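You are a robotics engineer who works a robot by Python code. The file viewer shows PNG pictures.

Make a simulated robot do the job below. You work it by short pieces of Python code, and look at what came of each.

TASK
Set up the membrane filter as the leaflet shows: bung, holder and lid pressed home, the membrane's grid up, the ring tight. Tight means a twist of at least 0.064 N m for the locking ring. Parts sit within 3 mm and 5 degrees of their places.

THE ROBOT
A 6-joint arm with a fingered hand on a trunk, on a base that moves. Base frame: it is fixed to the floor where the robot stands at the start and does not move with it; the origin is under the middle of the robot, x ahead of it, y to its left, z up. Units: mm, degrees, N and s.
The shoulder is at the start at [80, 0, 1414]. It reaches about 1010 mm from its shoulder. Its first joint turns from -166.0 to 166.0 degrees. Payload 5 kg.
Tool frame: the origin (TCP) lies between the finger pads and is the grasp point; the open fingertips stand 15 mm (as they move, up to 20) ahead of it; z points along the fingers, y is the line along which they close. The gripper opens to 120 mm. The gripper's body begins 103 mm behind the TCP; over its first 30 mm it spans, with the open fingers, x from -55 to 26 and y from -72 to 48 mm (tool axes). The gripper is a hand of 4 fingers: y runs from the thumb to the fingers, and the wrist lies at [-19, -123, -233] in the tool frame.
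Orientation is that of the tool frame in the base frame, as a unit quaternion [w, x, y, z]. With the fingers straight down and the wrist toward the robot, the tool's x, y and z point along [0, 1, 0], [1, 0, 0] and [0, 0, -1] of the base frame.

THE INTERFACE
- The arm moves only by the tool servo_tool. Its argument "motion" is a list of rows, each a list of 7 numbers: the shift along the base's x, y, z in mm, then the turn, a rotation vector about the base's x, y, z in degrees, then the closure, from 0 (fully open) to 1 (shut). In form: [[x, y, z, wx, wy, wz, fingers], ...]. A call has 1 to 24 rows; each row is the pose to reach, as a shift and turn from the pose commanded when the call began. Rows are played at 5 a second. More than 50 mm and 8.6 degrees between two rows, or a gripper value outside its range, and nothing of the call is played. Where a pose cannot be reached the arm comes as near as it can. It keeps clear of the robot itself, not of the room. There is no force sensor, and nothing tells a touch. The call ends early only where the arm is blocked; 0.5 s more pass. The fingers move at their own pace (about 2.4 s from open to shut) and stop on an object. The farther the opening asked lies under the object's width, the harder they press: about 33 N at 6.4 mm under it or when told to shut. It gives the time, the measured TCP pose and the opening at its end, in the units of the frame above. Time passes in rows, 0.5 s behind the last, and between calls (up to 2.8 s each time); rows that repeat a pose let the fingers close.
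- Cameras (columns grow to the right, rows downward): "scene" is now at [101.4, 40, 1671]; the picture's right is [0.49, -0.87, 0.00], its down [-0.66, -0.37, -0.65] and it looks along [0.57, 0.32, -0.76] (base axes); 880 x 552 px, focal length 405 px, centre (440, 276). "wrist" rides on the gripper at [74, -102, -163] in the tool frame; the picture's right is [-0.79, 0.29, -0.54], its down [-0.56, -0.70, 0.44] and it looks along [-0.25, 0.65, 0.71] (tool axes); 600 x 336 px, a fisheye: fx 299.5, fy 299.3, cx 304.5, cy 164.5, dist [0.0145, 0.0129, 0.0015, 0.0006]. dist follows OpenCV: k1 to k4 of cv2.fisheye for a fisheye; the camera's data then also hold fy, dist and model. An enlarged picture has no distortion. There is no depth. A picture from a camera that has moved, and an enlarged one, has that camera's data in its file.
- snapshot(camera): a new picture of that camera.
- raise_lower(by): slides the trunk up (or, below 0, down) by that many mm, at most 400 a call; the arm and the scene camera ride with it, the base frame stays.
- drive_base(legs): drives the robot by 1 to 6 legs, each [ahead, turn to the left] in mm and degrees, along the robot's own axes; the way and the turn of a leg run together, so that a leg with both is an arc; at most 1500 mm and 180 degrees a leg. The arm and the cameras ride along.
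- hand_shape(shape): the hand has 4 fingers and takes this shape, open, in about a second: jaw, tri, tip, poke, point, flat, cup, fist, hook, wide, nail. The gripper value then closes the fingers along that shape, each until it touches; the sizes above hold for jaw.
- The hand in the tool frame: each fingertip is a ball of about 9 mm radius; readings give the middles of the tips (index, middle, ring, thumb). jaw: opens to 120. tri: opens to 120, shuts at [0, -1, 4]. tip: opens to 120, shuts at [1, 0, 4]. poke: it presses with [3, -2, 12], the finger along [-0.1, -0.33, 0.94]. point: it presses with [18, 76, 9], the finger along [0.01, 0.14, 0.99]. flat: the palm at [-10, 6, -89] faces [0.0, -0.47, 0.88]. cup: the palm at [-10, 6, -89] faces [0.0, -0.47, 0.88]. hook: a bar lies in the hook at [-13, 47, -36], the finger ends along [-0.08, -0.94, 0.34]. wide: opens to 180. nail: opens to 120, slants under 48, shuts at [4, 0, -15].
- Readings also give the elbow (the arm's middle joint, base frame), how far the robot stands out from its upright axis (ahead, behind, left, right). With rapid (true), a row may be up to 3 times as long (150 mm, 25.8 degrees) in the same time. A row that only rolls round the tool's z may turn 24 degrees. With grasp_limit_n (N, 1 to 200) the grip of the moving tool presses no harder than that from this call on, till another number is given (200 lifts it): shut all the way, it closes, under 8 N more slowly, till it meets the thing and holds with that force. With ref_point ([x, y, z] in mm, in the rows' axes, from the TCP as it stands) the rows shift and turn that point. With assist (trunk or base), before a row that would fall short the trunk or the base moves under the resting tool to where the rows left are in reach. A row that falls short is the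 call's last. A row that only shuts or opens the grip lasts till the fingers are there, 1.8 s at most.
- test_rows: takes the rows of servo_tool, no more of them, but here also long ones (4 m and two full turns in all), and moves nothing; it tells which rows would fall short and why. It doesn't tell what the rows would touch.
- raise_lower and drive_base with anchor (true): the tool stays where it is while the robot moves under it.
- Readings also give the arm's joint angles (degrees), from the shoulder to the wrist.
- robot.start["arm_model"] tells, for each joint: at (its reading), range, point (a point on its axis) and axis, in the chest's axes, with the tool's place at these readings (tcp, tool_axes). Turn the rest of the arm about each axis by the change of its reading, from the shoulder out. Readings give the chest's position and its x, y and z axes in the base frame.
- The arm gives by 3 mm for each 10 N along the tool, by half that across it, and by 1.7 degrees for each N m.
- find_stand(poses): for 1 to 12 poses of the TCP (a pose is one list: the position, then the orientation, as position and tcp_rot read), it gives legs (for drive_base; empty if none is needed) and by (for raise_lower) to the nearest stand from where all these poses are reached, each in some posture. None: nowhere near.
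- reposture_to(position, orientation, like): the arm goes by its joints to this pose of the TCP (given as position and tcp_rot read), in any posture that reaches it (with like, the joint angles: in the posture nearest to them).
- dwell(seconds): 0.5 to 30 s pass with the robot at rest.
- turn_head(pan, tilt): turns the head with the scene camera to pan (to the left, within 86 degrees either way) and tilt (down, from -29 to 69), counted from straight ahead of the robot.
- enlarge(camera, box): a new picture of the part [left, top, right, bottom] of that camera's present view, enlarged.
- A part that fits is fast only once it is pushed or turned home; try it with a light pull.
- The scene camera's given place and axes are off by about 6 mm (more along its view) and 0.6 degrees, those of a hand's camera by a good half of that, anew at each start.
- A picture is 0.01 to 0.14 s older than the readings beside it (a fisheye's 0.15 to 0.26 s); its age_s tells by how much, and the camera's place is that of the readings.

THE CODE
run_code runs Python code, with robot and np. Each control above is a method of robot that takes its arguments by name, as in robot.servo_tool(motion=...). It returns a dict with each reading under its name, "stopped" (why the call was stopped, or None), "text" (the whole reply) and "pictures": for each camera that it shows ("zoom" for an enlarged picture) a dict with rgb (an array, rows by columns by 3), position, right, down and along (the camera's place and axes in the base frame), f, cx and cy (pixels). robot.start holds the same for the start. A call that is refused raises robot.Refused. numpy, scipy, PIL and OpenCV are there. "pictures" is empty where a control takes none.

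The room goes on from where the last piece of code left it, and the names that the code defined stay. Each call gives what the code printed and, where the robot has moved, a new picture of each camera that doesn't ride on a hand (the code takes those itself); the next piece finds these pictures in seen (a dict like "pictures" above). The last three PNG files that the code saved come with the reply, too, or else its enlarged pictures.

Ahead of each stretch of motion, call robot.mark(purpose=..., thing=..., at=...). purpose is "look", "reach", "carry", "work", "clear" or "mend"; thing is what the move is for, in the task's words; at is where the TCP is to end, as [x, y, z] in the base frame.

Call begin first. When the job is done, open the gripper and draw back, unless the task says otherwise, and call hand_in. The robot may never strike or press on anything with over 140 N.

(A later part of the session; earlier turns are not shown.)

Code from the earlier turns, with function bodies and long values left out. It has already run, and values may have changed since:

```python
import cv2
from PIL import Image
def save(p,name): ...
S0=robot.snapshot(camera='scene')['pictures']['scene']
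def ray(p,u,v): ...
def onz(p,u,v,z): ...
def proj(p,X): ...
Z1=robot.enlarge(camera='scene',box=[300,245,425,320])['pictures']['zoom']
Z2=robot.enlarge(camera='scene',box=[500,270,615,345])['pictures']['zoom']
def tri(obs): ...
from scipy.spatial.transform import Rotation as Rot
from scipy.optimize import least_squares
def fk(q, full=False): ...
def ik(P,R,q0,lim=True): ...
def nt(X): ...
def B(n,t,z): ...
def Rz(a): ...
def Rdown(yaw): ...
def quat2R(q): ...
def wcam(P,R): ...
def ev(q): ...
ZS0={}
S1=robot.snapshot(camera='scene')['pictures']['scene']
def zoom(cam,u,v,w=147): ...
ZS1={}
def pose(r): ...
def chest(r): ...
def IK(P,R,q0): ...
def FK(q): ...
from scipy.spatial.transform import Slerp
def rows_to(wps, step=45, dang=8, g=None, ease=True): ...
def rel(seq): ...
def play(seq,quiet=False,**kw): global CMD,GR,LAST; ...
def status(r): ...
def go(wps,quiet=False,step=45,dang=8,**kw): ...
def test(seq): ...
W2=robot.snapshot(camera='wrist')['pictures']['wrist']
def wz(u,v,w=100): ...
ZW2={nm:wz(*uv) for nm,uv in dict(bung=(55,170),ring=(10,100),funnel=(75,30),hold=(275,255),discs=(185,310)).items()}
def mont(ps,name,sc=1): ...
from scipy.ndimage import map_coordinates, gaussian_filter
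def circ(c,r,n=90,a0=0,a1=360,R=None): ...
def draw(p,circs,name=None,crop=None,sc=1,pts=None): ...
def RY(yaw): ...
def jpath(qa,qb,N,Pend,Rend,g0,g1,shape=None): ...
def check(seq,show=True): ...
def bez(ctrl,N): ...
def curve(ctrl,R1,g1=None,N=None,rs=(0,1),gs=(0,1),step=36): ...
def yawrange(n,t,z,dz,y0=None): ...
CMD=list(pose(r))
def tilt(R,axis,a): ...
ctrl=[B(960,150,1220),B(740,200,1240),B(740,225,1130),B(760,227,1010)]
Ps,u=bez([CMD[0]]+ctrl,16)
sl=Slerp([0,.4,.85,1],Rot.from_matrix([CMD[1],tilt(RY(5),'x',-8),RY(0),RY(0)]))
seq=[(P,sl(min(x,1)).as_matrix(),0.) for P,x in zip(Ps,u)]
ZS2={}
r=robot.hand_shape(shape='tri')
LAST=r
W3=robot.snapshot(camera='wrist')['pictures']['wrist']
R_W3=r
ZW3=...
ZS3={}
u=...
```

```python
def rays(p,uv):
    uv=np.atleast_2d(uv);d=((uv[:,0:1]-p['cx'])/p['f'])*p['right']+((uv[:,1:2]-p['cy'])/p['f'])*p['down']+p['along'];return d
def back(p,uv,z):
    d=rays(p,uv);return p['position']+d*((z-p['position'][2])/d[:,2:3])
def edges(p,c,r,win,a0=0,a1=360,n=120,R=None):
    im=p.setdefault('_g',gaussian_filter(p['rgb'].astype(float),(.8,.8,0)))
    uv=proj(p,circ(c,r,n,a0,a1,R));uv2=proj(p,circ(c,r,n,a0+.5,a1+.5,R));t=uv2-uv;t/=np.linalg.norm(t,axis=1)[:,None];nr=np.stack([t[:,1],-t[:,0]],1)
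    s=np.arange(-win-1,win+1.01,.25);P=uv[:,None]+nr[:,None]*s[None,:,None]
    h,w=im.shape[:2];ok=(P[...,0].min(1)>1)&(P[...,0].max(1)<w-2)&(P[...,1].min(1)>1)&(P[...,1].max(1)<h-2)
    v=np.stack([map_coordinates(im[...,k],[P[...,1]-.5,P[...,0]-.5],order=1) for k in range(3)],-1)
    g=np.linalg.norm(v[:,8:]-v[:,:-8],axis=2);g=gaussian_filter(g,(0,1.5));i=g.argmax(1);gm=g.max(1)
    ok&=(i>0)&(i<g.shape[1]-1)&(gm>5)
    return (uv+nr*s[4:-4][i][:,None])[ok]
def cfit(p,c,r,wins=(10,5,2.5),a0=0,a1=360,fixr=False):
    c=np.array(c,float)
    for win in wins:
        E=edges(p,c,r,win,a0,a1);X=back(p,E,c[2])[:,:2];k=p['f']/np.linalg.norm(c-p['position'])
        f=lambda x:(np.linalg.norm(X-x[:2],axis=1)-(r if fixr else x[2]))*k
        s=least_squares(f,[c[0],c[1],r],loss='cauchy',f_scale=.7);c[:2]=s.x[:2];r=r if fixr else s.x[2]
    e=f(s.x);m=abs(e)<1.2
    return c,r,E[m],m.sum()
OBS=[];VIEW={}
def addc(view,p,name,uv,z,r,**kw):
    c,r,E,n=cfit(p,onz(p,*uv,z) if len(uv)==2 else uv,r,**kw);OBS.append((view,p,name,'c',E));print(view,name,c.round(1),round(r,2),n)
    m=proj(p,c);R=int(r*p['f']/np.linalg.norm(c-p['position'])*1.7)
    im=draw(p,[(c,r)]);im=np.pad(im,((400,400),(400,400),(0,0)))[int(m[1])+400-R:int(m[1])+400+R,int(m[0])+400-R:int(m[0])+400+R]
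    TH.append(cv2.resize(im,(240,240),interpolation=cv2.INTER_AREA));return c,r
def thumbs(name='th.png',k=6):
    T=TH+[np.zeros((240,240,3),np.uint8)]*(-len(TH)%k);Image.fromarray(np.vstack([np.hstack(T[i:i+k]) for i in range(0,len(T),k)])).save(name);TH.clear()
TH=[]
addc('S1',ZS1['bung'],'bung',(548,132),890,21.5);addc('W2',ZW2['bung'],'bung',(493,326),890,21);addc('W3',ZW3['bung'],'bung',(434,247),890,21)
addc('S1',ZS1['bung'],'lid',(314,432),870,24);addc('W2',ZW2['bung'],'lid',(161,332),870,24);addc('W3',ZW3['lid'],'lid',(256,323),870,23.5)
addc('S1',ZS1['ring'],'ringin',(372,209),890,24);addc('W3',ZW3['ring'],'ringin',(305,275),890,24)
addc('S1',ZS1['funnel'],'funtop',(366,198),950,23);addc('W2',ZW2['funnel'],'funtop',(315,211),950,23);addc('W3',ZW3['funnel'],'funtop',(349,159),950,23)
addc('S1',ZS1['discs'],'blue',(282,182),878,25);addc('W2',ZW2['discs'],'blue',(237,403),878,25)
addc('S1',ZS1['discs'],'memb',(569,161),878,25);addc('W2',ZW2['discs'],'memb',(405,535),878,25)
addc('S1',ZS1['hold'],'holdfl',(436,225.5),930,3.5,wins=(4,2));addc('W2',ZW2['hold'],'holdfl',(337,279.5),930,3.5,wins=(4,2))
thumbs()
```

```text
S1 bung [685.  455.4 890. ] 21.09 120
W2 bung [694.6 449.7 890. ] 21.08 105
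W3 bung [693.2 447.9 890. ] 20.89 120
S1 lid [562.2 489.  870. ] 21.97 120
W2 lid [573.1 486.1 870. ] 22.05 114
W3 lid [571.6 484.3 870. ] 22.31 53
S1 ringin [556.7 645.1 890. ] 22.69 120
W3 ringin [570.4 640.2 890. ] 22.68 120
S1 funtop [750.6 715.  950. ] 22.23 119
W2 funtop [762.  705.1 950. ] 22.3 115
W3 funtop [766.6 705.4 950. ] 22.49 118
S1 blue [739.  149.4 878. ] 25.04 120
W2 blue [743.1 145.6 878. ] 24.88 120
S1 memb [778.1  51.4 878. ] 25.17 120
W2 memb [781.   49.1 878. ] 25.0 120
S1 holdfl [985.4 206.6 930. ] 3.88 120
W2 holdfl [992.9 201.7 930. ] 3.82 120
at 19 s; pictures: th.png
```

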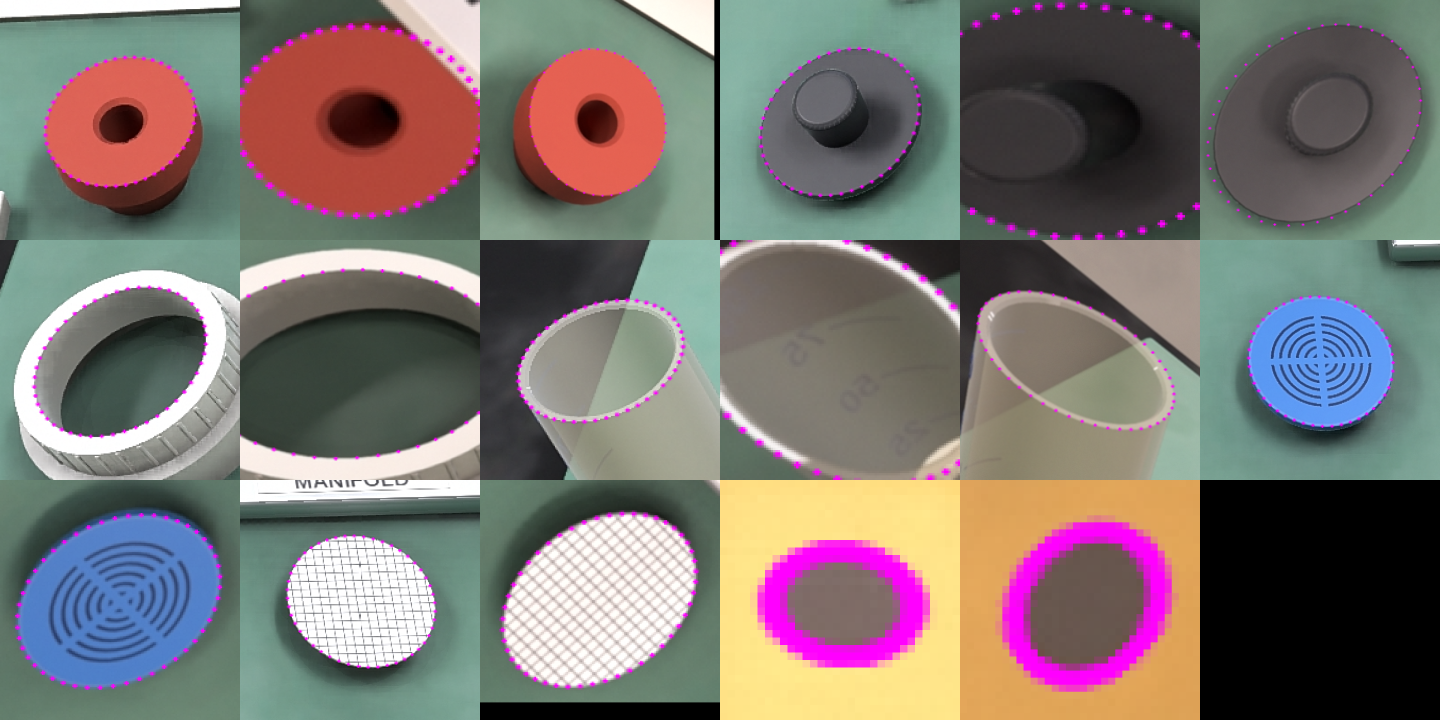

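```python
OBS=[o for o in OBS if not(o[0]=='W3' and o[2]=='lid')]
addc('W3',ZW3['lid'],'lid',(571.6,484.3,870),21.8,wins=(14,8,4,2.5))
for v,Z in (('S3',ZS3),):
    addc(v,Z['bung'],'bung',(685,455.4,890),21.1);addc(v,Z['ring'],'ringin',(556.7,645.1,890),22.7);addc(v,Z['funnel'],'funtop',(750.6,715,950),22.2,wins=(5,2.5))
    addc(v,Z['discs'],'blue',(739,149.4,878),25,wins=(5,2.5));addc(v,Z['discs'],'memb',(778.1,51.4,878),25.1);addc(v,Z['hold'],'holdfl',(985.4,206.6,930),3.9,wins=(5,2))
addc('S0',Z1,'bung',(765,150),890,21.1);addc('S0',Z1,'lid',(505,380),870,22);addc('S0',Z1,'ringin',(137,191),890,22.7);addc('S0',Z2,'blue',(208,208),878,25,wins=(5,2.5));addc('S0',Z2,'memb',(529,242),878,25.1)
addc('S0',Z2,'gasin',(437,450),865,19);addc('S1',ZS1['discs'],'gasin',(520,387),865,19);addc('S3',ZS3['discs'],'gasin',onz(ZS1['discs'],520,387,865),19)
def addp(view,p,name,u,v): OBS.append((view,p,name,'p',np.array([[u,v]],float)))
addp('S1',ZS1['ring'],'labTR',593.5,383.5);addp('S1',ZS1['ring'],'labBR',574,469);addp('S1',ZS1['ring'],'labTL',216,392);addp('W2',ZW2['ring'],'labTR',111,492);addp('W2',ZW2['ring'],'labBR',41,524)
addp('W3',ZW3['label'],'labTR',502,270.5);addp('W3',ZW3['label'],'labBR',410,367);addp('W3',ZW3['label'],'labTL',23,52)
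addp('S1',ZS1['bung'],'stand',179.5,65);addp('W3',ZW3['corner'],'stand',260,344.5);addp('S0',Z1,'stand',418,53)
thumbs()
def camR(p): return np.stack([p['right'],p['down'],p['along']],1)
MOUNT={'W':np.zeros(6),'S':np.zeros(6)};VOFF={};LM={}
def corr(p,kind,vo=None,mount=None):
    m=MOUNT[kind] if mount is None else mount;C=camR(p);pos=p['position']+C@m[:3];C=C@Rot.from_rotvec(np.radians(m[3:])).as_matrix()
    if vo is not None: pos=pos+vo[:3];C=Rot.from_rotvec(np.radians(vo[3:])).as_matrix()@C
    q=dict(p);q['position']=pos;q['right'],q['down'],q['along']=C[:,0],C[:,1],C[:,2];return q
def cam(p,view): return corr(p,view[0],VOFF.get(view))
def ba(show=True):
    views=sorted({o[0] for o in OBS});names=sorted({(o[2],o[3]) for o in OBS})
    for nm,k in names:
        if nm not in LM:
            os_=[o for o in OBS if o[2]==nm]
            X=tri([(cam(o[1],o[0]),*o[4].mean(0)) for o in os_])[0] if len({o[0][0] for o in os_})>1 else back(cam(os_[0][1],os_[0][0]),os_[0][4],900).mean(0)
            LM[nm]=np.r_[X,np.linalg.norm(back(os_[0][1],os_[0][4],X[2])-X,axis=1).mean()] if k=='c' else X
    x0=np.concatenate([MOUNT['W'],MOUNT['S']]+[VOFF.get(v,np.zeros(6)) for v in views]+[LM[n] for n,k in names])
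    def unpack(x):
        M={'W':x[:6],'S':x[6:12]};V={v:x[12+6*i:18+6*i] for i,v in enumerate(views)};j=12+6*len(views);L={}
        for n,k in names: d=4 if k=='c' else 3;L[n]=x[j:j+d];j+=d
        return M,V,L
    def f(x,rep=False):
        M,V,L=unpack(x);res=[M['W']/[2.2,2.2,3,.25,.25,.25],M['S']/[4,4,6,.45,.45,.45]]
        for v in views: res.append(V[v]/([4,4,1.5,.08,.08,.3] if v=='S0' else [1,1,1,.06,.06,.06] if v[0]=='S' else [.35,.35,.35,.06,.06,.06]))
        for v,p,n,k,E in OBS:
            c=corr(p,v[0],V[v],M[v[0]]);l=L[n]
            if k=='p': e=(proj(c,l)-E[0])/.8
            else:
                E=E[::3];X=back(c,E,l[2]);d=X-l[:3];rr=np.linalg.norm(d,axis=1);Y=l[:3]+d*(l[3]/rr)[:,None]
                uv=proj(c,Y);t=proj(c,Y+np.cross([0,0,.01],d))-uv;t/=np.linalg.norm(t,axis=1)[:,None]
                e=((uv-E)[:,0]*t[:,1]-(uv-E)[:,1]*t[:,0])/.5*np.sqrt(4/len(E))
            if rep and np.linalg.norm(e)>2.5: print('  res',v,n,np.linalg.norm(e).round(1))
            res.append(e)
        return np.concatenate(res)
    s=least_squares(f,x0,loss='soft_l1',f_scale=2,x_scale='jac');M,V,L=unpack(s.x);MOUNT.update(M);VOFF.update(V);LM.update(L)
    sd=unpack(np.sqrt(np.diag(np.linalg.inv(s.jac.T@s.jac))));f(s.x,True)
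    if show:
        print('cost',round(s.cost,1));[print(k,M[k].round(2),sd[0][k].round(2)) for k in M]
        print({v:V[v].round(2).tolist() for v in views})
        for n in L: print(n,L[n].round(1),nt(L[n][:3]),sd[2][n].round(1))
ba()
```

```text
Traceback (most recent call last):
  File "code22", line 3, in <module>
    addc('W3',ZW3['lid'],'lid',(571.6,484.3,870),21.8,wins=(14,8,4,2.5))
    ~~~~^^^^^^^^^^^^^^^^^^^^^^^^^^^^^^^^^^^^^^^^^^^^^^^^^^^^^^^^^^^^^^^^
TypeError: addc() missing 1 required positional argument: 'r'
at 19 s; pictures: none, as the robot has not moved
```

```python
def addX(view,p,name,X,r,**kw): return addc(view,p,name,X,None,r,**kw)
addX('W3',ZW3['lid'],'lid',(571.6,484.3,870),21.8,wins=(14,8,4,2.5))
for v,Z in (('S3',ZS3),):
    addX(v,Z['bung'],'bung',(685,455.4,890),21.1);addX(v,Z['ring'],'ringin',(556.7,645.1,890),22.7);addX(v,Z['funnel'],'funtop',(750.6,715,950),22.2,wins=(5,2.5))
    addX(v,Z['discs'],'blue',(739,149.4,878),25,wins=(5,2.5));addX(v,Z['discs'],'memb',(778.1,51.4,878),25.1);addX(v,Z['hold'],'holdfl',(985.4,206.6,930),3.9,wins=(5,2))
addc('S0',Z1,'bung',(765,150),890,21.1);addc('S0',Z1,'lid',(505,380),870,22);addc('S0',Z1,'ringin',(137,191),890,22.7);addc('S0',Z2,'blue',(208,208),878,25,wins=(5,2.5));addc('S0',Z2,'memb',(529,242),878,25.1)
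addc('S0',Z2,'gasin',(437,450),865,19);addc('S1',ZS1['discs'],'gasin',(520,387),865,19);addX('S3',ZS3['discs'],'gasin',onz(ZS1['discs'],520,387,865),19)
def addp(view,p,name,u,v): OBS.append((view,p,name,'p',np.array([[u,v]],float)))
addp('S1',ZS1['ring'],'labTR',593.5,383.5);addp('S1',ZS1['ring'],'labBR',574,469);addp('S1',ZS1['ring'],'labTL',216,392);addp('W2',ZW2['ring'],'labTR',111,492);addp('W2',ZW2['ring'],'labBR',41,524)
addp('W3',ZW3['label'],'labTR',502,270.5);addp('W3',ZW3['label'],'labBR',410,367);addp('W3',ZW3['label'],'labTL',23,52)
addp('S1',ZS1['bung'],'stand',179.5,65);addp('W3',ZW3['corner'],'stand',260,344.5);addp('S0',Z1,'stand',418,53)
thumbs()
def camR(p): return np.stack([p['right'],p['down'],p['along']],1)
MOUNT={'W':np.zeros(6),'S':np.zeros(6)};VOFF={};LM={}
def corr(p,kind,vo=None,mount=None):
    m=MOUNT[kind] if mount is None else mount;C=camR(p);pos=p['position']+C@m[:3];C=C@Rot.from_rotvec(np.radians(m[3:])).as_matrix()
    if vo is not None: pos=pos+vo[:3];C=Rot.from_rotvec(np.radians(vo[3:])).as_matrix()@C
    q=dict(p);q['position']=pos;q['right'],q['down'],q['along']=C[:,0],C[:,1],C[:,2];return q
def cam(p,view): return corr(p,view[0],VOFF.get(view))
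def ba(show=True):
    views=sorted({o[0] for o in OBS});names=sorted({(o[2],o[3]) for o in OBS})
    for nm,k in names:
        if nm not in LM:
            os_=[o for o in OBS if o[2]==nm]
            X=tri([(cam(o[1],o[0]),*o[4].mean(0)) for o in os_])[0] if len({o[0] for o in os_})>1 else back(cam(os_[0][1],os_[0][0]),os_[0][4],900).mean(0)
            Y=back(cam(os_[0][1],os_[0][0]),os_[0][4],X[2])
            LM[nm]=np.r_[X,np.linalg.norm(Y-Y.mean(0),axis=1).mean()] if k=='c' else X
    x0=np.concatenate([MOUNT['W'],MOUNT['S']]+[VOFF.get(v,np.zeros(6)) for v in views]+[LM[n] for n,k in names])
    def unpack(x):
        M={'W':x[:6],'S':x[6:12]};V={v:x[12+6*i:18+6*i] for i,v in enumerate(views)};j=12+6*len(views);L={}
        for n,k in names: d=4 if k=='c' else 3;L[n]=x[j:j+d];j+=d
        return M,V,L
    def f(x,rep=False):
        M,V,L=unpack(x);res=[M['W']/[2.2,2.2,3,.25,.25,.25],M['S']/[4,4,6,.45,.45,.45]]
        for v in views: res.append(V[v]/([4,4,1.5,.08,.08,.3] if v=='S0' else [1,1,1,.06,.06,.06] if v[0]=='S' else [.35,.35,.35,.06,.06,.06]))
        for v,p,n,k,E in OBS:
            c=corr(p,v[0],V[v],M[v[0]]);l=L[n]
            if k=='p': e=(proj(c,l)-E[0])/.8
            else:
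                E=E[::3];X=back(c,E,l[2]);d=X-l[:3];rr=np.linalg.norm(d,axis=1);Y=l[:3]+d*(l[3]/rr)[:,None]
                uv=proj(c,Y);t=proj(c,Y+np.cross([0,0,.01],d))-uv;t/=np.linalg.norm(t,axis=1)[:,None]
                e=((uv-E)[:,0]*t[:,1]-(uv-E)[:,1]*t[:,0])/.5*np.sqrt(4/len(E))
            if rep and np.linalg.norm(e)>2.5: print('  res',v,n,np.linalg.norm(e).round(1))
            res.append(e)
        return np.concatenate(res)
    s=least_squares(f,x0,loss='soft_l1',f_scale=2,x_scale='jac',max_nfev=40);M,V,L=unpack(s.x);MOUNT.update(M);VOFF.update(V);LM.update(L)
    sd=unpack(np.sqrt(np.diag(np.linalg.inv(s.jac.T@s.jac))));f(s.x,True)
    if show:
        print('cost',round(s.cost,1));[print(k,M[k].round(2),sd[0][k].round(2)) for k in M]
        print({v:V[v].round(2).tolist() for v in views})
        for n in L: print(n,L[n].round(1),nt(L[n][:3]),sd[2][n].round(1))
np.set_printoptions(suppress=True,linewidth=200)
ba()
```

```text
W3 lid [572.3 484.1 870. ] 21.84 120
S3 bung [685.  454.9 890. ] 21.09 120
S3 ringin [556.8 644.7 890. ] 22.67 120
S3 funtop [750.3 714.1 950. ] 22.22 118
S3 blue [739.1 149.1 878. ] 25.02 120
S3 memb [778.3  51.1 878. ] 25.17 120
S3 holdfl [985.9 206.4 930. ] 3.89 120
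S0 bung [685.9 457.8 890. ] 21.14 116
S0 lid [562.5 491.2 870. ] 22.05 110
S0 ringin [556.7 647.4 890. ] 22.69 120
S0 blue [739.7 151.3 878. ] 25.11 120
S0 memb [778.5  53.1 878. ] 25.25 120
S0 gasin [694.1  53.6 865. ] 19.57 120
S1 gasin [693.3  51.8 865. ] 19.53 120
S3 gasin [693.5  51.5 865. ] 19.52 120
cost 23.0
W [-2.33  0.18 -0.95  0.14  0.2  -0.25] [1.7  1.62 2.48 0.13 0.09 0.15]
S [ 4.7  -1.51  5.11 -0.1   0.36  0.92] [2.81 2.32 3.85 0.1  0.14 0.14]
{'S0': [0.03, 0.15, -0.0, 0.01, 0.04, -0.01], 'S1': [0.17, -0.12, -0.12, -0.0, -0.01, 0.0], 'S3': [0.05, -0.08, 0.08, -0.0, -0.01, -0.01], 'W2': [-0.01, -0.05, 0.0, -0.0, -0.0, 0.02], 'W3': [-0.02, 0.08, 0.0, 0.0, -0.01, -0.0]}
blue [743.1 142.4 873.5  25.1] [752. -86. 873.] [2.  2.8 1.9 0.1]
bung [693.5 448.7 888.2  21.1] [796. 221. 888.] [1.9 2.1 1.8 0.1]
funtop [760.8 702.8 953.5  22.1] [936. 443. 954.] [1.9 1.9 1.7 0.1]
gasin [695.4  45.6 861.1  19.5] [ 677. -164.  861.] [2.3 3.  2.  0.1]
holdfl [995.9 196.1 919.1   3.9] [1009. -111.  919.] [1.9 2.8 1.8 0.1]
labBR [512.8 539.5 857.2] [651. 362. 857.] [2.2 2.1 2. ]
labTL [502.6 673.4 857.5] [681. 492. 857.] [2.2 2.1 2.1]
labTR [541.5 548.6 857.8] [681. 362. 858.] [2.1 2.  1.9]
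lid [571.7 484.7 867.9  22. ] [690. 292. 868.] [2.  2.1 1.8 0.1]
memb [781.4  43.7 871.5  25.3] [ 759. -192.  871.] [2.2 3.  1.9 0.1]
ringin [569.3 641.8 887.2  22.8] [735. 442. 887.] [2.1 1.9 1.9 0.1]
stand [694.7 611.3 860.7] [846. 376. 861.] [2.  2.  2.2]
at 19 s; pictures: th.png
```

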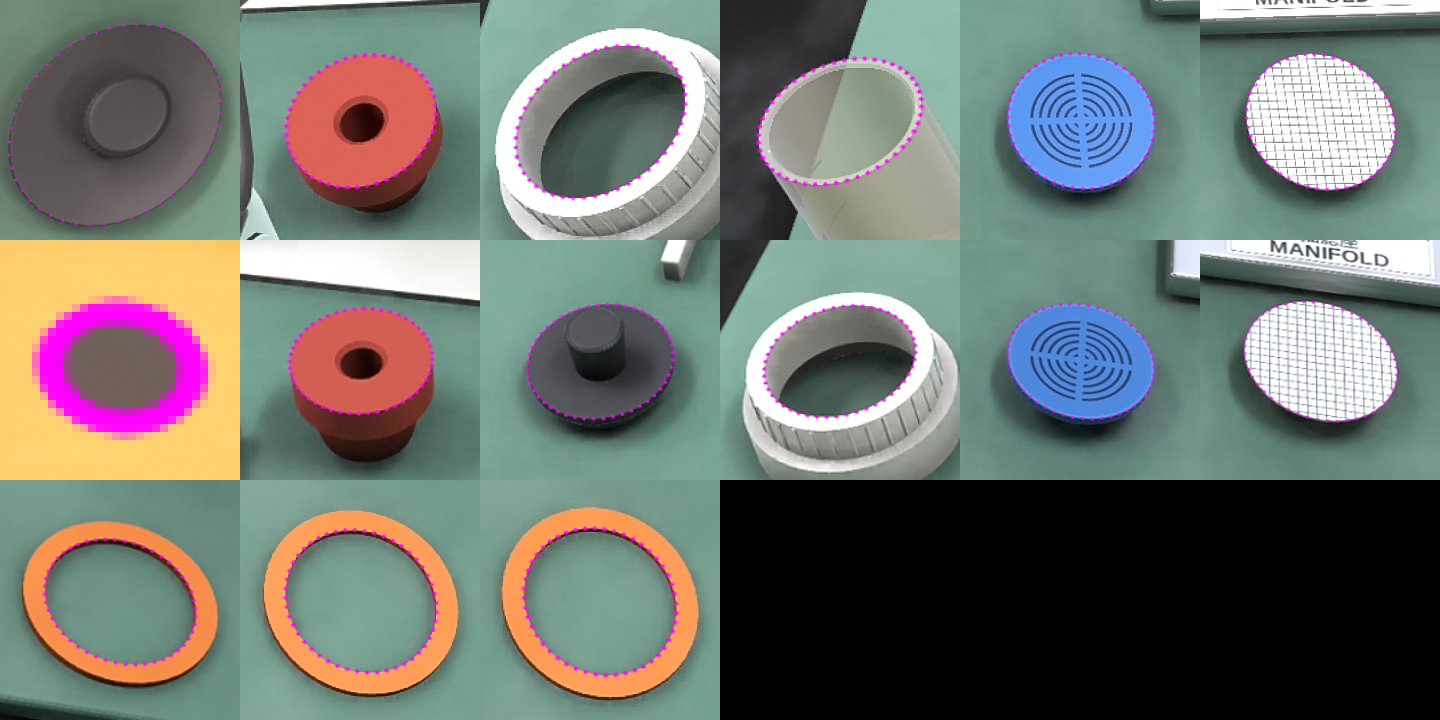

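```python
def sph(p,X,r=9):
    d=X-p['position'];d/=np.linalg.norm(d);a=np.cross(d,[0.3,0.2,1]);a/=np.linalg.norm(a);b=np.cross(d,a)
    return circ(X,r,40,R=np.stack([a,b,d],1))
def tipsW(r):
    P,R=pose(r);return P+np.array(r['fingertips'])@R.T
c=cam(ZW3['tips'],'W3')
im1=draw(c,[sph(c,X) for X in tipsW(R_W3)[:2]],crop=(100,150,500,450),sc=2)
zt=wz(270,286);c=cam(zt,'W3');im2=draw(c,[sph(c,tipsW(R_W3)[3])])
mont([im1,im2],'m1.png')
addc('S1',ZS1['man'],'mantop',(486,190),960,21.5,a0=0,a1=360);addc('S0',ZS0['man'],'mantop',proj(ZS0['man'],onz(ZS1['man'],486,190,960)),960,21.5);addX('S3',ZS3['man'],'mantop',onz(ZS1['man'],486,190,960),21.5)
thumbs();ba(False);print(LM['mantop'],nt(LM['mantop'][:3]))
c=cam(Z1,'S0');b=LM['bung']
im1=draw(c,[(b[:3],21),(b[:3]-[0,0,14],21),(np.r_[b[:2],857.3],14),(b[:3],7)],crop=(680,80,860,260),sc=3)
c=cam(ZS1['man'],'S1');m=LM['mantop']
im2=draw(c,[(m[:3],21),(m[:3],17.5),(m[:3]-[0,0,2],16),(m[:3]-[0,0,52],21),(np.r_[m[:2],869],13)],crop=(370,110,590,380),sc=2)
mont([im1,im2,ZW3['man']],'m2.png')
```

```text
S1 mantop [876.7  79.4 960. ] 21.24 118
S0 mantop [879.   81.6 960. ] 21.29 120
S3 mantop [876.5  79.1 960. ] 21.21 120
[876.85560001  70.01077352 958.63162972  21.08528511] [ 858. -195.  959.]
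at 19 s; pictures: m1.png, th.png, m2.png
```

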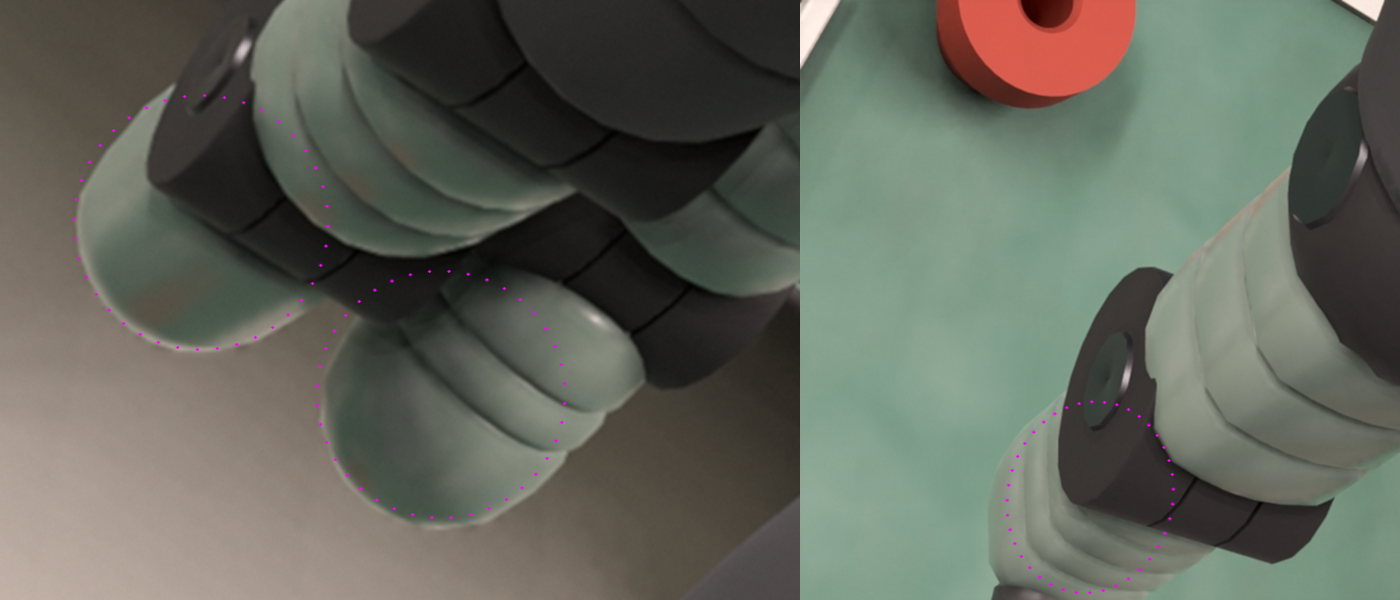

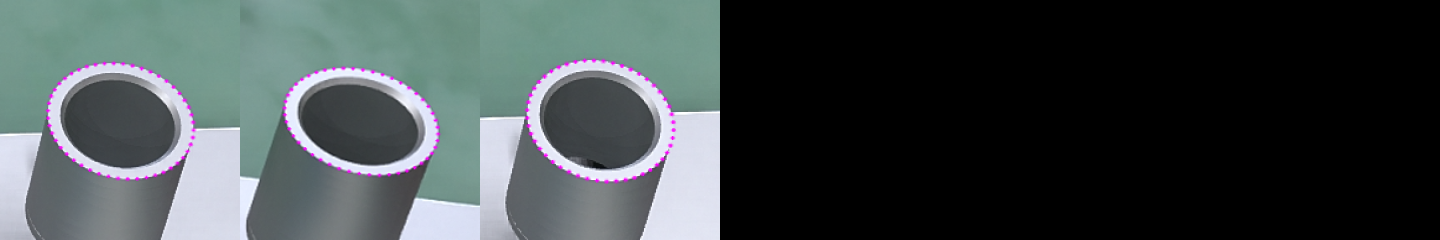

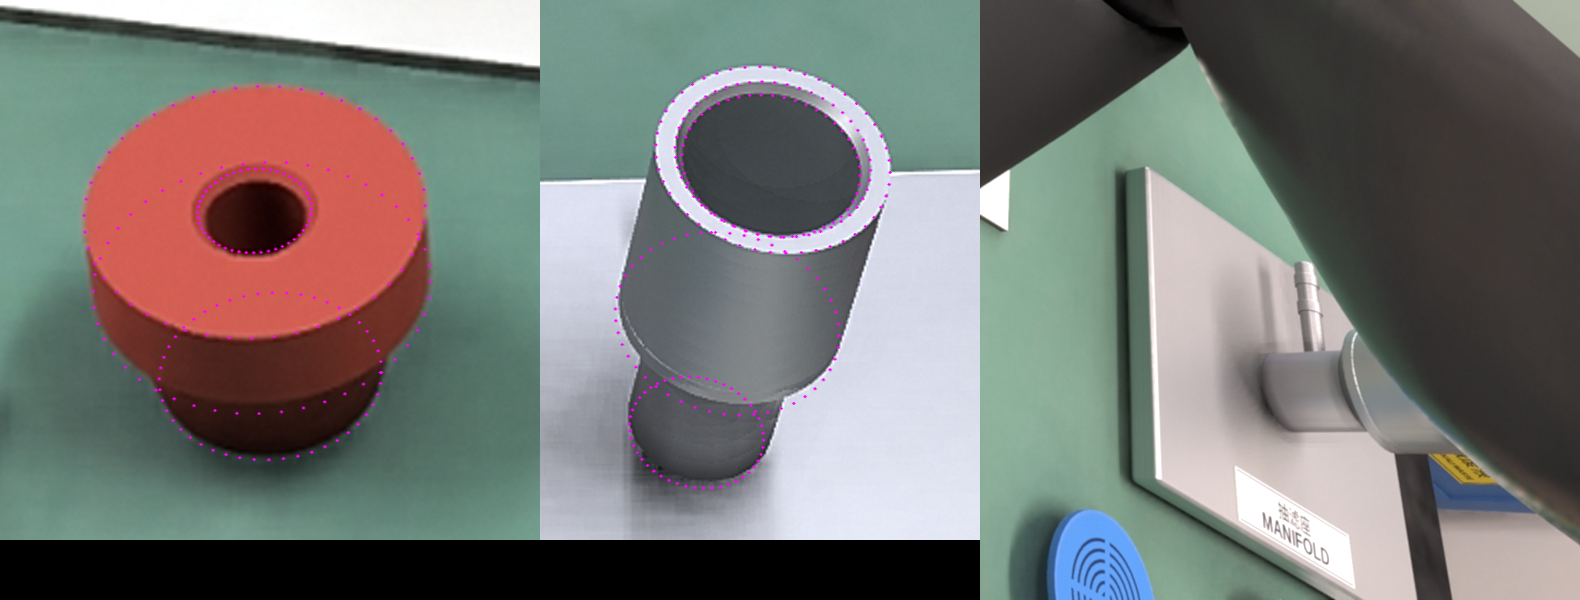

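```python
def TCPfor(X,R,off): return np.array(X,float)-R@np.array(off,float)
b=LM['bung'][:3].copy();R=RY(0)
G=TCPfor([b[0],b[1],883.2],R,[0,1,4.3])
robot.mark(purpose='reach',thing='bung',at=G.round().tolist())
seq=curve([G+[0,0,80],G+[0,0,50],G],R,g1=0.47,N=9,gs=(0,.6))
r=play(seq)
def Wsnap(name=None):
    p=robot.snapshot(camera='wrist')['pictures']['wrist']
    if name: Image.fromarray(cv2.resize(p['rgb'],None,fx=2,fy=2,interpolation=cv2.INTER_CUBIC)).save(name)
    return p
def wzX(X,w=100):
    p=robot.snapshot(camera='wrist')['pictures']['wrist'];return wz(*proj(corr(p,'W'),X),w)
def szX(X,w=147):
    p=robot.snapshot(camera='scene')['pictures']['scene'];return zoom('scene',*proj(corr(p,'S'),X),w)
z=wzX(b,130);c=corr(z,'W');zs=szX(b)
mont([draw(c,[(b,21.1)]+[sph(c,X) for X in tipsW(r)[[0,1,3]]]),zs],'m1.png')
```

```text
t 21.0 pos [693.9 448.3 889.9] err [ 1.3 -0.2  2.4] rot err [-0.07 -0.09  0.1 ] w 63.2 tips [[11.8, 40.1, 5.3], [-12.4, 41.5, 4.3], [-33.3, -8.1, -65.8], [0.0, -42.3, 2.8]] q [-28.1, 5.0, 0.0, 96.8, -17.6, -68.9, 29.1] chest [212.3, 73.4, 1491.9]
at 21 s; pictures: scene, m1.png
```

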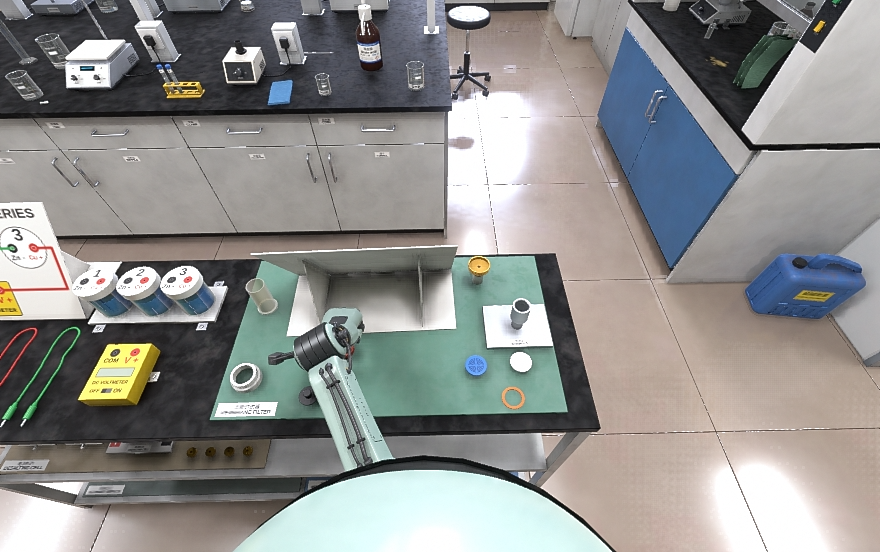

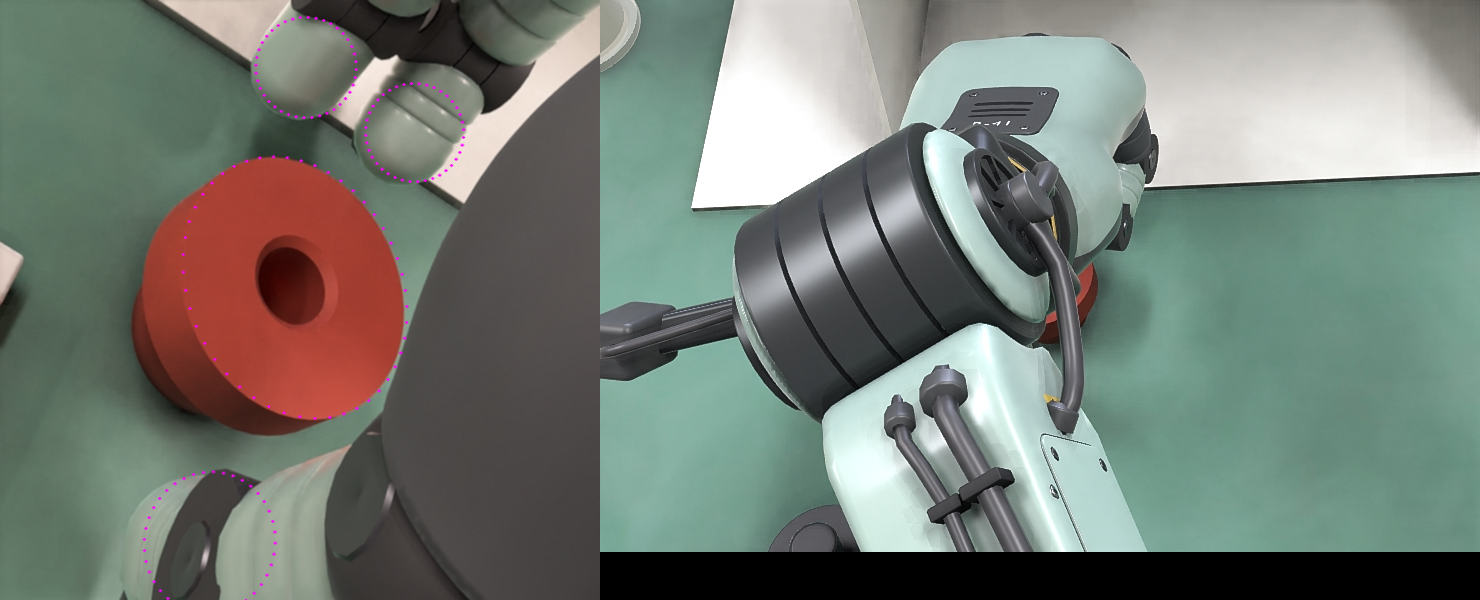

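```python
addX('W4',z,'bung',b,21.1,a0=-100,a1=200);TH.clear()
def err(): return pose(LAST)[0]-CMD[0]
P=G-err()
r=play([(P,R,0.55),(P,R,1.0)],grasp_limit_n=200)
zg=wzX(b,130);Rg=LAST
robot.mark(purpose='carry',thing='bung',at=[877,70,985])
def held(p,X0,r,R=None,a0=0,a1=360,wins=(12,6,3),name=None,freeR=False):
    # 3D centre of a circle of known radius (horizontal, or with axes R) from one picture
    c=np.array(X0,float);w=np.zeros(2);R=np.eye(3) if R is None else R
    for win in wins:
        Rc=R@Rot.from_rotvec([w[0],w[1],0]).as_matrix()
        E=edges(p,c,r,win,a0,a1,R=Rc);d=rays(p,E)
        def f(x):
            nrm=(R@Rot.from_rotvec([x[3],x[4],0]).as_matrix())[:,2];X=p['position']+d*(((x[:3]-p['position'])@nrm)/(d@nrm))[:,None]
            return np.r_[(np.linalg.norm(X-x[:3],axis=1)-r)*p['f']/np.linalg.norm(c-p['position']),x[3:]*(1 if freeR else 1e4)]
        s=least_squares(f,np.r_[c,w],loss='cauchy',f_scale=.7);c=s.x[:3];w=s.x[3:]
    return c,np.degrees(w),int((abs(f(s.x)[:-2])<1).sum())
c=corr(zg,'W');h=held(c,b,21.08,a0=-100,a1=200);print(h,held(c,b,21.08,a0=-100,a1=200,freeR=True),b)
P_,R_=pose(r);print('in tool',R_.T@(h[0]-P_))
draw(c,[(h[0],21.08)]+[sph(c,X) for X in tipsW(r)[[0,1,3]]],'m1.png');
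```

```text
W4 bung [694.2 447.9 888.2] 21.07 104
t 23.0 pos [692.2 448.2 887.1] err [ 1.  -0.4  2. ] rot err [-0.04 -0.25  0.1 ] w 32.1 tips [[12.7, 22.5, 4.6], [-10.9, 23.4, 4.0], [-33.1, -7.9, -72.8], [0.4, -28.3, 2.5]] q [-28.3, 4.8, 0.0, 96.6, -17.7, -68.6, 29.4] chest [212.2, 73.3, 1491.9]
(array([699.09499999, 446.80336709, 879.16119263]), array([ 0.00000441, -0.00007743]), 15) (array([699.22240152, 446.48697735, 879.11331033]), array([ 3.17046998, -1.84648222]), 25) [693.5279735  448.7557478  888.17906421]
in tool [-3.38893586  6.12433122  7.97019145]
at 23 s; pictures: scene, m1.png
```

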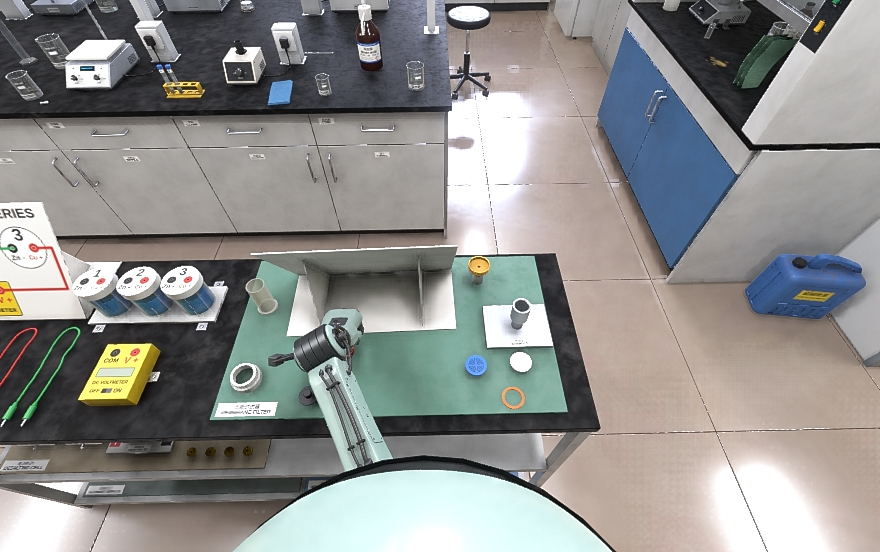

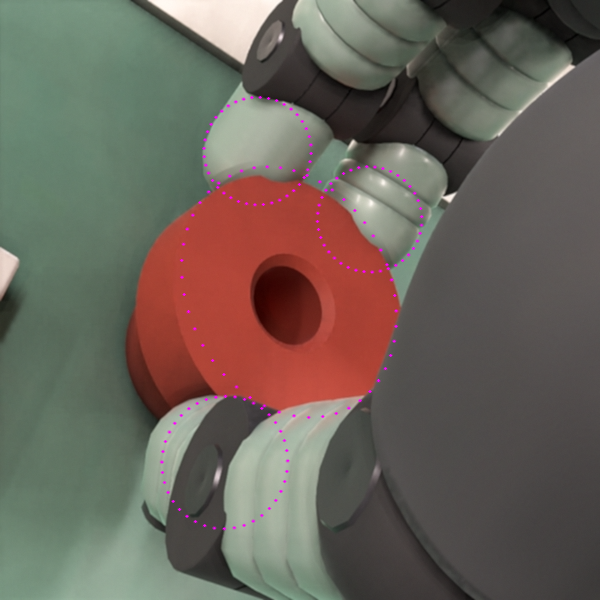

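```python
def mfit(p,X0,circs,R=None,wins=(6,3,2),freeR=False,zprior=None):
    # circs: (dz, r, a0, a1) about a common axis through X0; returns centre, axes, inliers
    c=np.array(X0,float);w=np.zeros(2);R=np.eye(3) if R is None else R
    ps=p if isinstance(p,list) else [p]
    for win in wins:
        Rc=R@Rot.from_rotvec([w[0],w[1],0]).as_matrix();D=[]
        for i,q in enumerate(ps):
            for dz,r,a0,a1 in (circs[i] if isinstance(p,list) else circs):
                E=edges(q,c+Rc[:,2]*dz,r,win,a0,a1,n=max(12,int((a1-a0)/3*min(1,r/15))),R=Rc)
                if len(E):D.append((q,dz,r,rays(q,E)))
        def f(x):
            nrm=(R@Rot.from_rotvec([x[3],x[4],0]).as_matrix())[:,2];o=[]
            for q,dz,r,d in D:
                cc=x[:3]+nrm*dz;X=q['position']+d*(((cc-q['position'])@nrm)/(d@nrm))[:,None]
                o.append((np.linalg.norm(X-cc,axis=1)-r)*q['f']/np.linalg.norm(c-q['position'])*.8)
            o.append(x[3:]*(1 if freeR else 1e3));o.append([0 if zprior is None else (x[2]-zprior)*30])
            return np.concatenate(o)
        def rho(z):
            k=np.ones_like(z);o=np.stack([np.log1p(z),1/(1+z),-1/(1+z)**2]);o[0,-3:]=z[-3:];o[1,-3:]=1;o[2,-3:]=0;return o
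        s=least_squares(f,np.r_[c,w],loss=rho,f_scale=.7);c=s.x[:3];w=s.x[3:]
    e=f(s.x)[:-3]
    return c,R@Rot.from_rotvec([w[0],w[1],0]).as_matrix(),(int((abs(e)<1).sum()),len(e))
def tiltof(R): return np.degrees(R[:2,2]).round(2)
def mdraw(p,c,R,circs,**kw): return draw(p,[circ(c+R[:,2]*k[0],k[1],40,R=R) for k in circs],**kw)
c=corr(zg,'W');X0=onz(c,292,299,888.2)
cb=[(0,21.08,0,360),(0,7.5,0,360)]
for fr in (False,True):
    h=mfit(c,X0,cb,freeR=fr);print(h[0].round(2),tiltof(h[1]),h[2],R_.T@(h[0]-P_))
h=mfit(c,X0,cb,zprior=888.2);print(h[0].round(2),h[2],R_.T@(h[0]-P_))
mdraw(c,h[0],h[1],cb+[(-12,21.08)],name='m1.png');
```

```text
[690.24 447.9  888.37] [-0.01  0.01] (68, 81) [ 0.30329859 -1.955016   -1.27692414]
[693.65 446.99 883.82] [-1.3   2.41] (89, 94) [-1.5856568   1.01018184  3.28567839]
[690.36 447.87 888.2 ] (68, 78) [ 0.23875665 -1.84746412 -1.10929924]
at 23 s; pictures: m1.png
```

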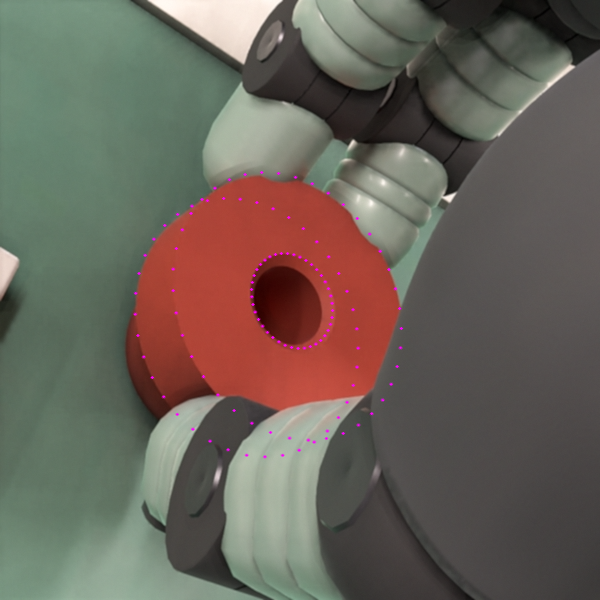

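```python
TRc,_=tri([(corr(S0,'S'),527,177),(corr(S1,'S'),459.5,217.5),(corr(W2,'W'),236,331)]);TLc,_=tri([(corr(S0,'S'),347,160.5),(corr(S1,'S'),235.5,225),(corr(ZW2['ring'],'W'),59,62)]);print(nt(TRc),nt(TLc),_)
FLc=onz(corr(S0,'S'),376,207,860);FRc=onz(corr(S0,'S'),514.5,220,860);print(nt(FLc),nt(FRc))
LF=np.array([FLc,FRc,TLc,TRc]);bp=np.array([LF[0]*(1-a)*(1-b)+LF[1]*a*(1-b)+LF[2]*(1-a)*b+LF[3]*a*b for a in np.linspace(0,1,41) for b in np.linspace(0,1,25)])
HB2=np.array([[x,y,z] for x in(-60,-15,29) for y in (-60,0,60) for z in(-110,-50,0)]+[[x,y,z] for x in(-60,29) for y in (-120,-60,20) for z in(-200,-155)]+[[95,-115,-170],[95,-85,-150],[60,-120,-160]])
off=np.array([.3,-1.9,-1.1]);M=LM['mantop'][:3].copy();Rm=RY(-40)
T=TCPfor(M+[0,0,30+12],Rm,off)
p0=CMD[0]
seq=curve([p0+[0,0,110],B(760,80,1010),B(790,-170,1050),T+[0,0,25],T],Rm,rs=(.15,.9))
check(seq)
```

```text
[ 898.  -42. 1123.] [ 888.  376. 1125.] [array([-0.1, -0.6]), array([0.2, 0.8]), array([1.7, 0.5])]
[1037.  384.  860.] [1053.  -40.  860.]
[793. 219. 907.] [-28.   5. 100. -17. -72.  28.] e 0.0 board 80 elb [ 371.   41. 1090.] step 22 0.0
[791. 207. 933.] [-27.   5. 105. -16. -76.  26.] e 0.0 board 75 elb [ 370.   38. 1090.] step 28 0.0
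[788. 184. 956.] [-24.   4. 109. -15. -80.  23.] e 0.0 board 67 elb [ 366.   33. 1089.] step 33 0.9
[786. 151. 974.] [-21.   3. 114. -15. -83.  23.] e 0.0 board 58 elb [ 363.   28. 1088.] step 37 4.0
[785. 113. 989.] [-17.   3. 117. -15. -86.  23.] e 0.0 board 51 elb [ 360.   22. 1087.] step 41 4.4
[ 786.   71. 1001.] [-12.   2. 120. -15. -88.  22.] e 0.0 board 46 elb [ 360.   17. 1087.] step 43 4.6
[ 788.   28. 1010.] [ -7.   3. 121. -15. -89.  21.] e 0.0 board 42 elb [ 363.   13. 1087.] step 45 4.8
[ 793.  -16. 1017.] [ -2.   4. 121. -15. -90.  20.] e 0.0 board 38 elb [ 371.    7. 1088.] step 45 4.8
[ 800.  -59. 1022.] [  3.   6. 120. -14. -91.  20.] e 0.0 board 38 elb [ 383.    1. 1091.] step 43 4.6
[ 810.  -99. 1025.] [  8.   8. 117. -14. -91.  20.] e 0.0 board 69 elb [ 398.   -7. 1094.] step 41 4.4
[ 821. -134. 1025.] [ 11.  10. 114. -15. -90.  20.] e 0.0 board 92 elb [ 414.  -17. 1098.] step 37 4.0
[ 834. -165. 1023.] [ 14.  13. 110. -15. -89.  21.] e 0.0 board 85 elb [ 430.  -26. 1104.] step 33 3.5
[ 848. -187. 1015.] [ 16.  15. 105. -14. -86.  20.] e 0.0 board 71 elb [ 442.  -35. 1109.] step 28 0.0
[ 859. -197. 1000.] [ 17.  16. 101. -14. -83.  20.] e 0.0 board 58 elb [ 447.  -38. 1111.] step 21 0.0
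at 23 s; pictures: none, as the robot has not moved
```

```python
seq=curve([p0+[0,0,100],B(730,80,1000),B(750,-170,1040),T+[0,0,25],T],Rm,rs=(.15,.9))
r=play(seq);R_W5=r
W5=Wsnap('w5.png');z=wzX(M+[0,0,20],150);zs=szX(M+[0,0,20]);zh=wzX(M+[0,0,40],100)
P_,R_=pose(r);c=corr(z,'W');cs=corr(zs,'S');bt=P_+R_@off
cc=[(M,21.08),(M,17.5),(bt,21.08),(bt-[0,0,30],13)]
mont([draw(c,cc),draw(cs,cc)],'m1.png')
```

```text
t 26.6 pos [ 877.6   69.1 1000.1] err [-0.9  0.1  0.6] rot err [ 0.25  0.03 -0.24] w 0.0 tips [[6.2, 9.1, 5.1], [-13.4, 3.3, 3.0], [-32.8, -8.0, -73.3], [-0.7, 3.4, 0.4]] q [17.0, 15.7, 0.0, 101.7, -13.6, -82.9, 20.5] chest [213.0, 74.9, 1491.9]
at 27 s; pictures: scene, w5.png, m1.png
```

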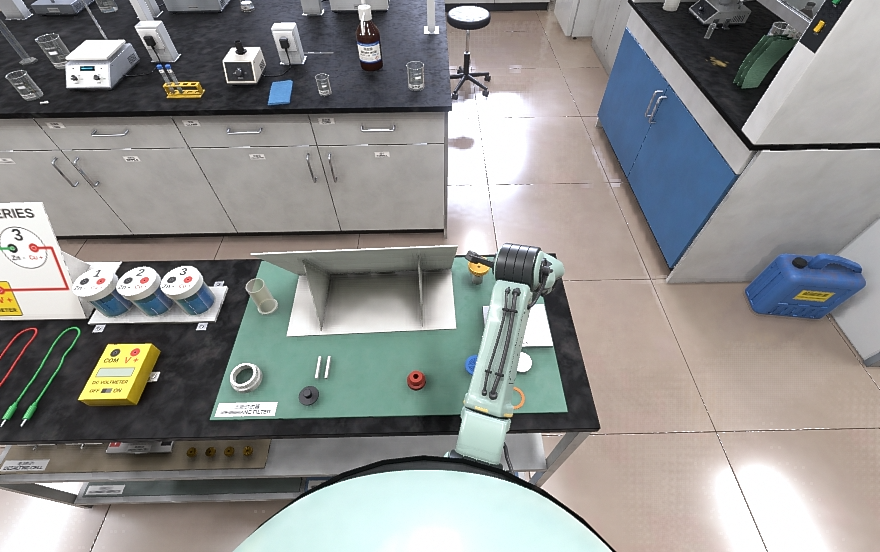

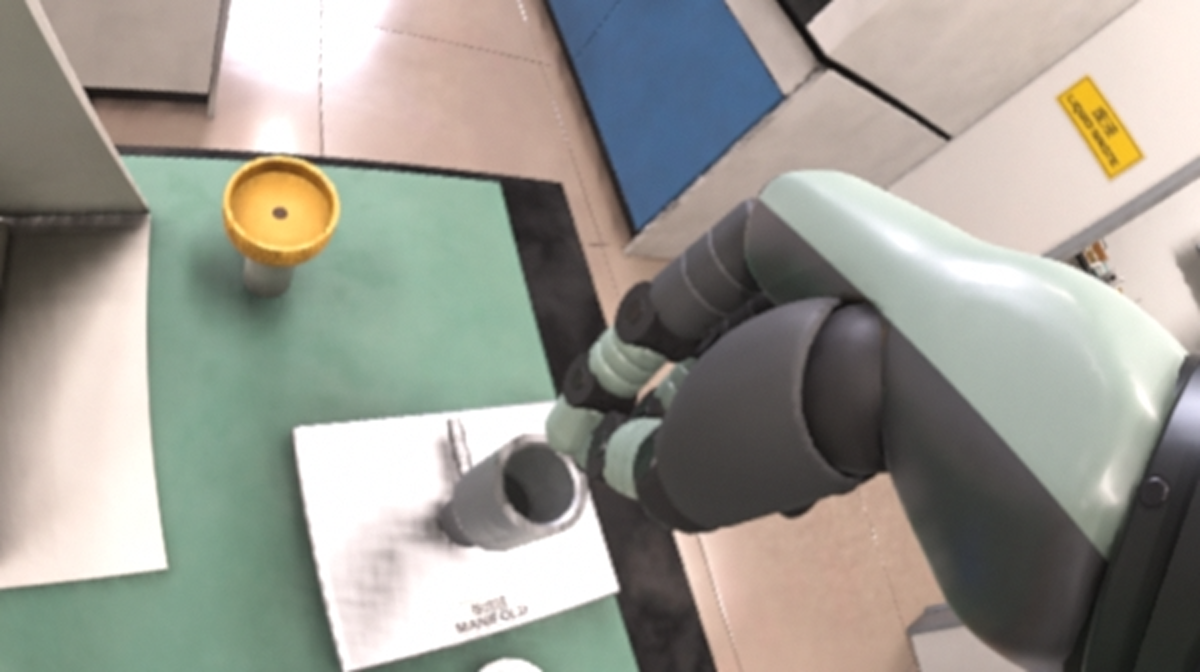

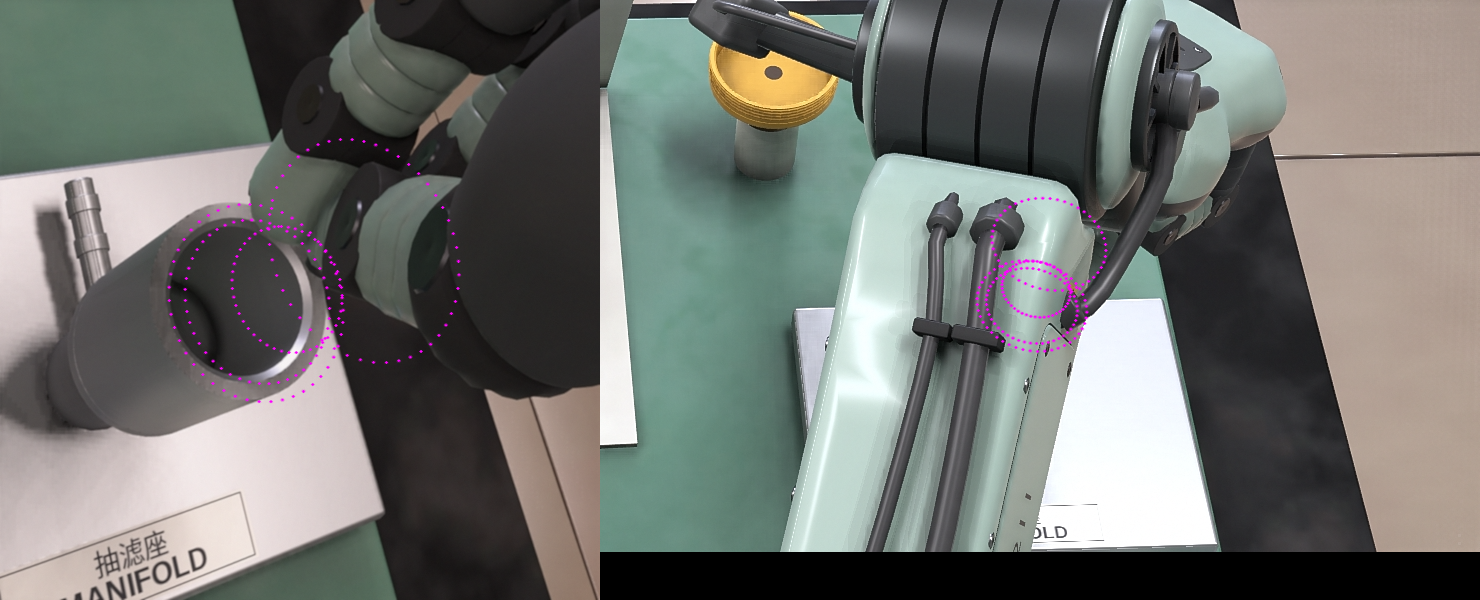

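```python
zb=zoom('scene',416,380);zho=wzX(LM['holdfl'][:3]-[0,0,15]);zm=wzX(M)
print(r['text'])
mont([zb,zho],'m1.png')
addX('W5',zm,'mantop',onz(corr(zm,'W'),*proj(corr(zm,'W'),M)+[-14,-6],M[2]),20.5) if False else None
c=corr(zm,'W');mont([draw(c,[(M,21.08)])],'m2.png')
```

```text
t: 26.6
position: [877.6, 69.1, 1000.1]
tcp_rot: [-0.002, 0.833, 0.553, 0.001]
width: 0.0
shape: tri
fingertips: [[6.2, 9.1, 5.1], [-13.4, 3.3, 3.0], [-32.8, -8.0, -73.3], [-0.7, 3.4, 0.4]]
joint angles: [17.0, 15.7, 0.0, 101.7, -13.6, -82.9, 20.5]
elbow: [437.7, 96.7, 1109.5]
joints allow a turn about the tool's z of: [80.0, -160.0]
trunk travel left (down, up): [-773.0, 67.0]
robot x, y, heading: [214.4, 71.7, 17.4]
stands out: [685.0, 296.0, 338.0, 338.0]
chest position: [213.0, 74.9, 1491.9]
chest axes: [[0.956, 0.2934, 0.0002], [-0.2934, 0.956, 0.0], [-0.0002, 0.0, 1.0]]
head pan, tilt: [0.1, 52.0]
at 27 s; pictures: m1.png, m2.png
```

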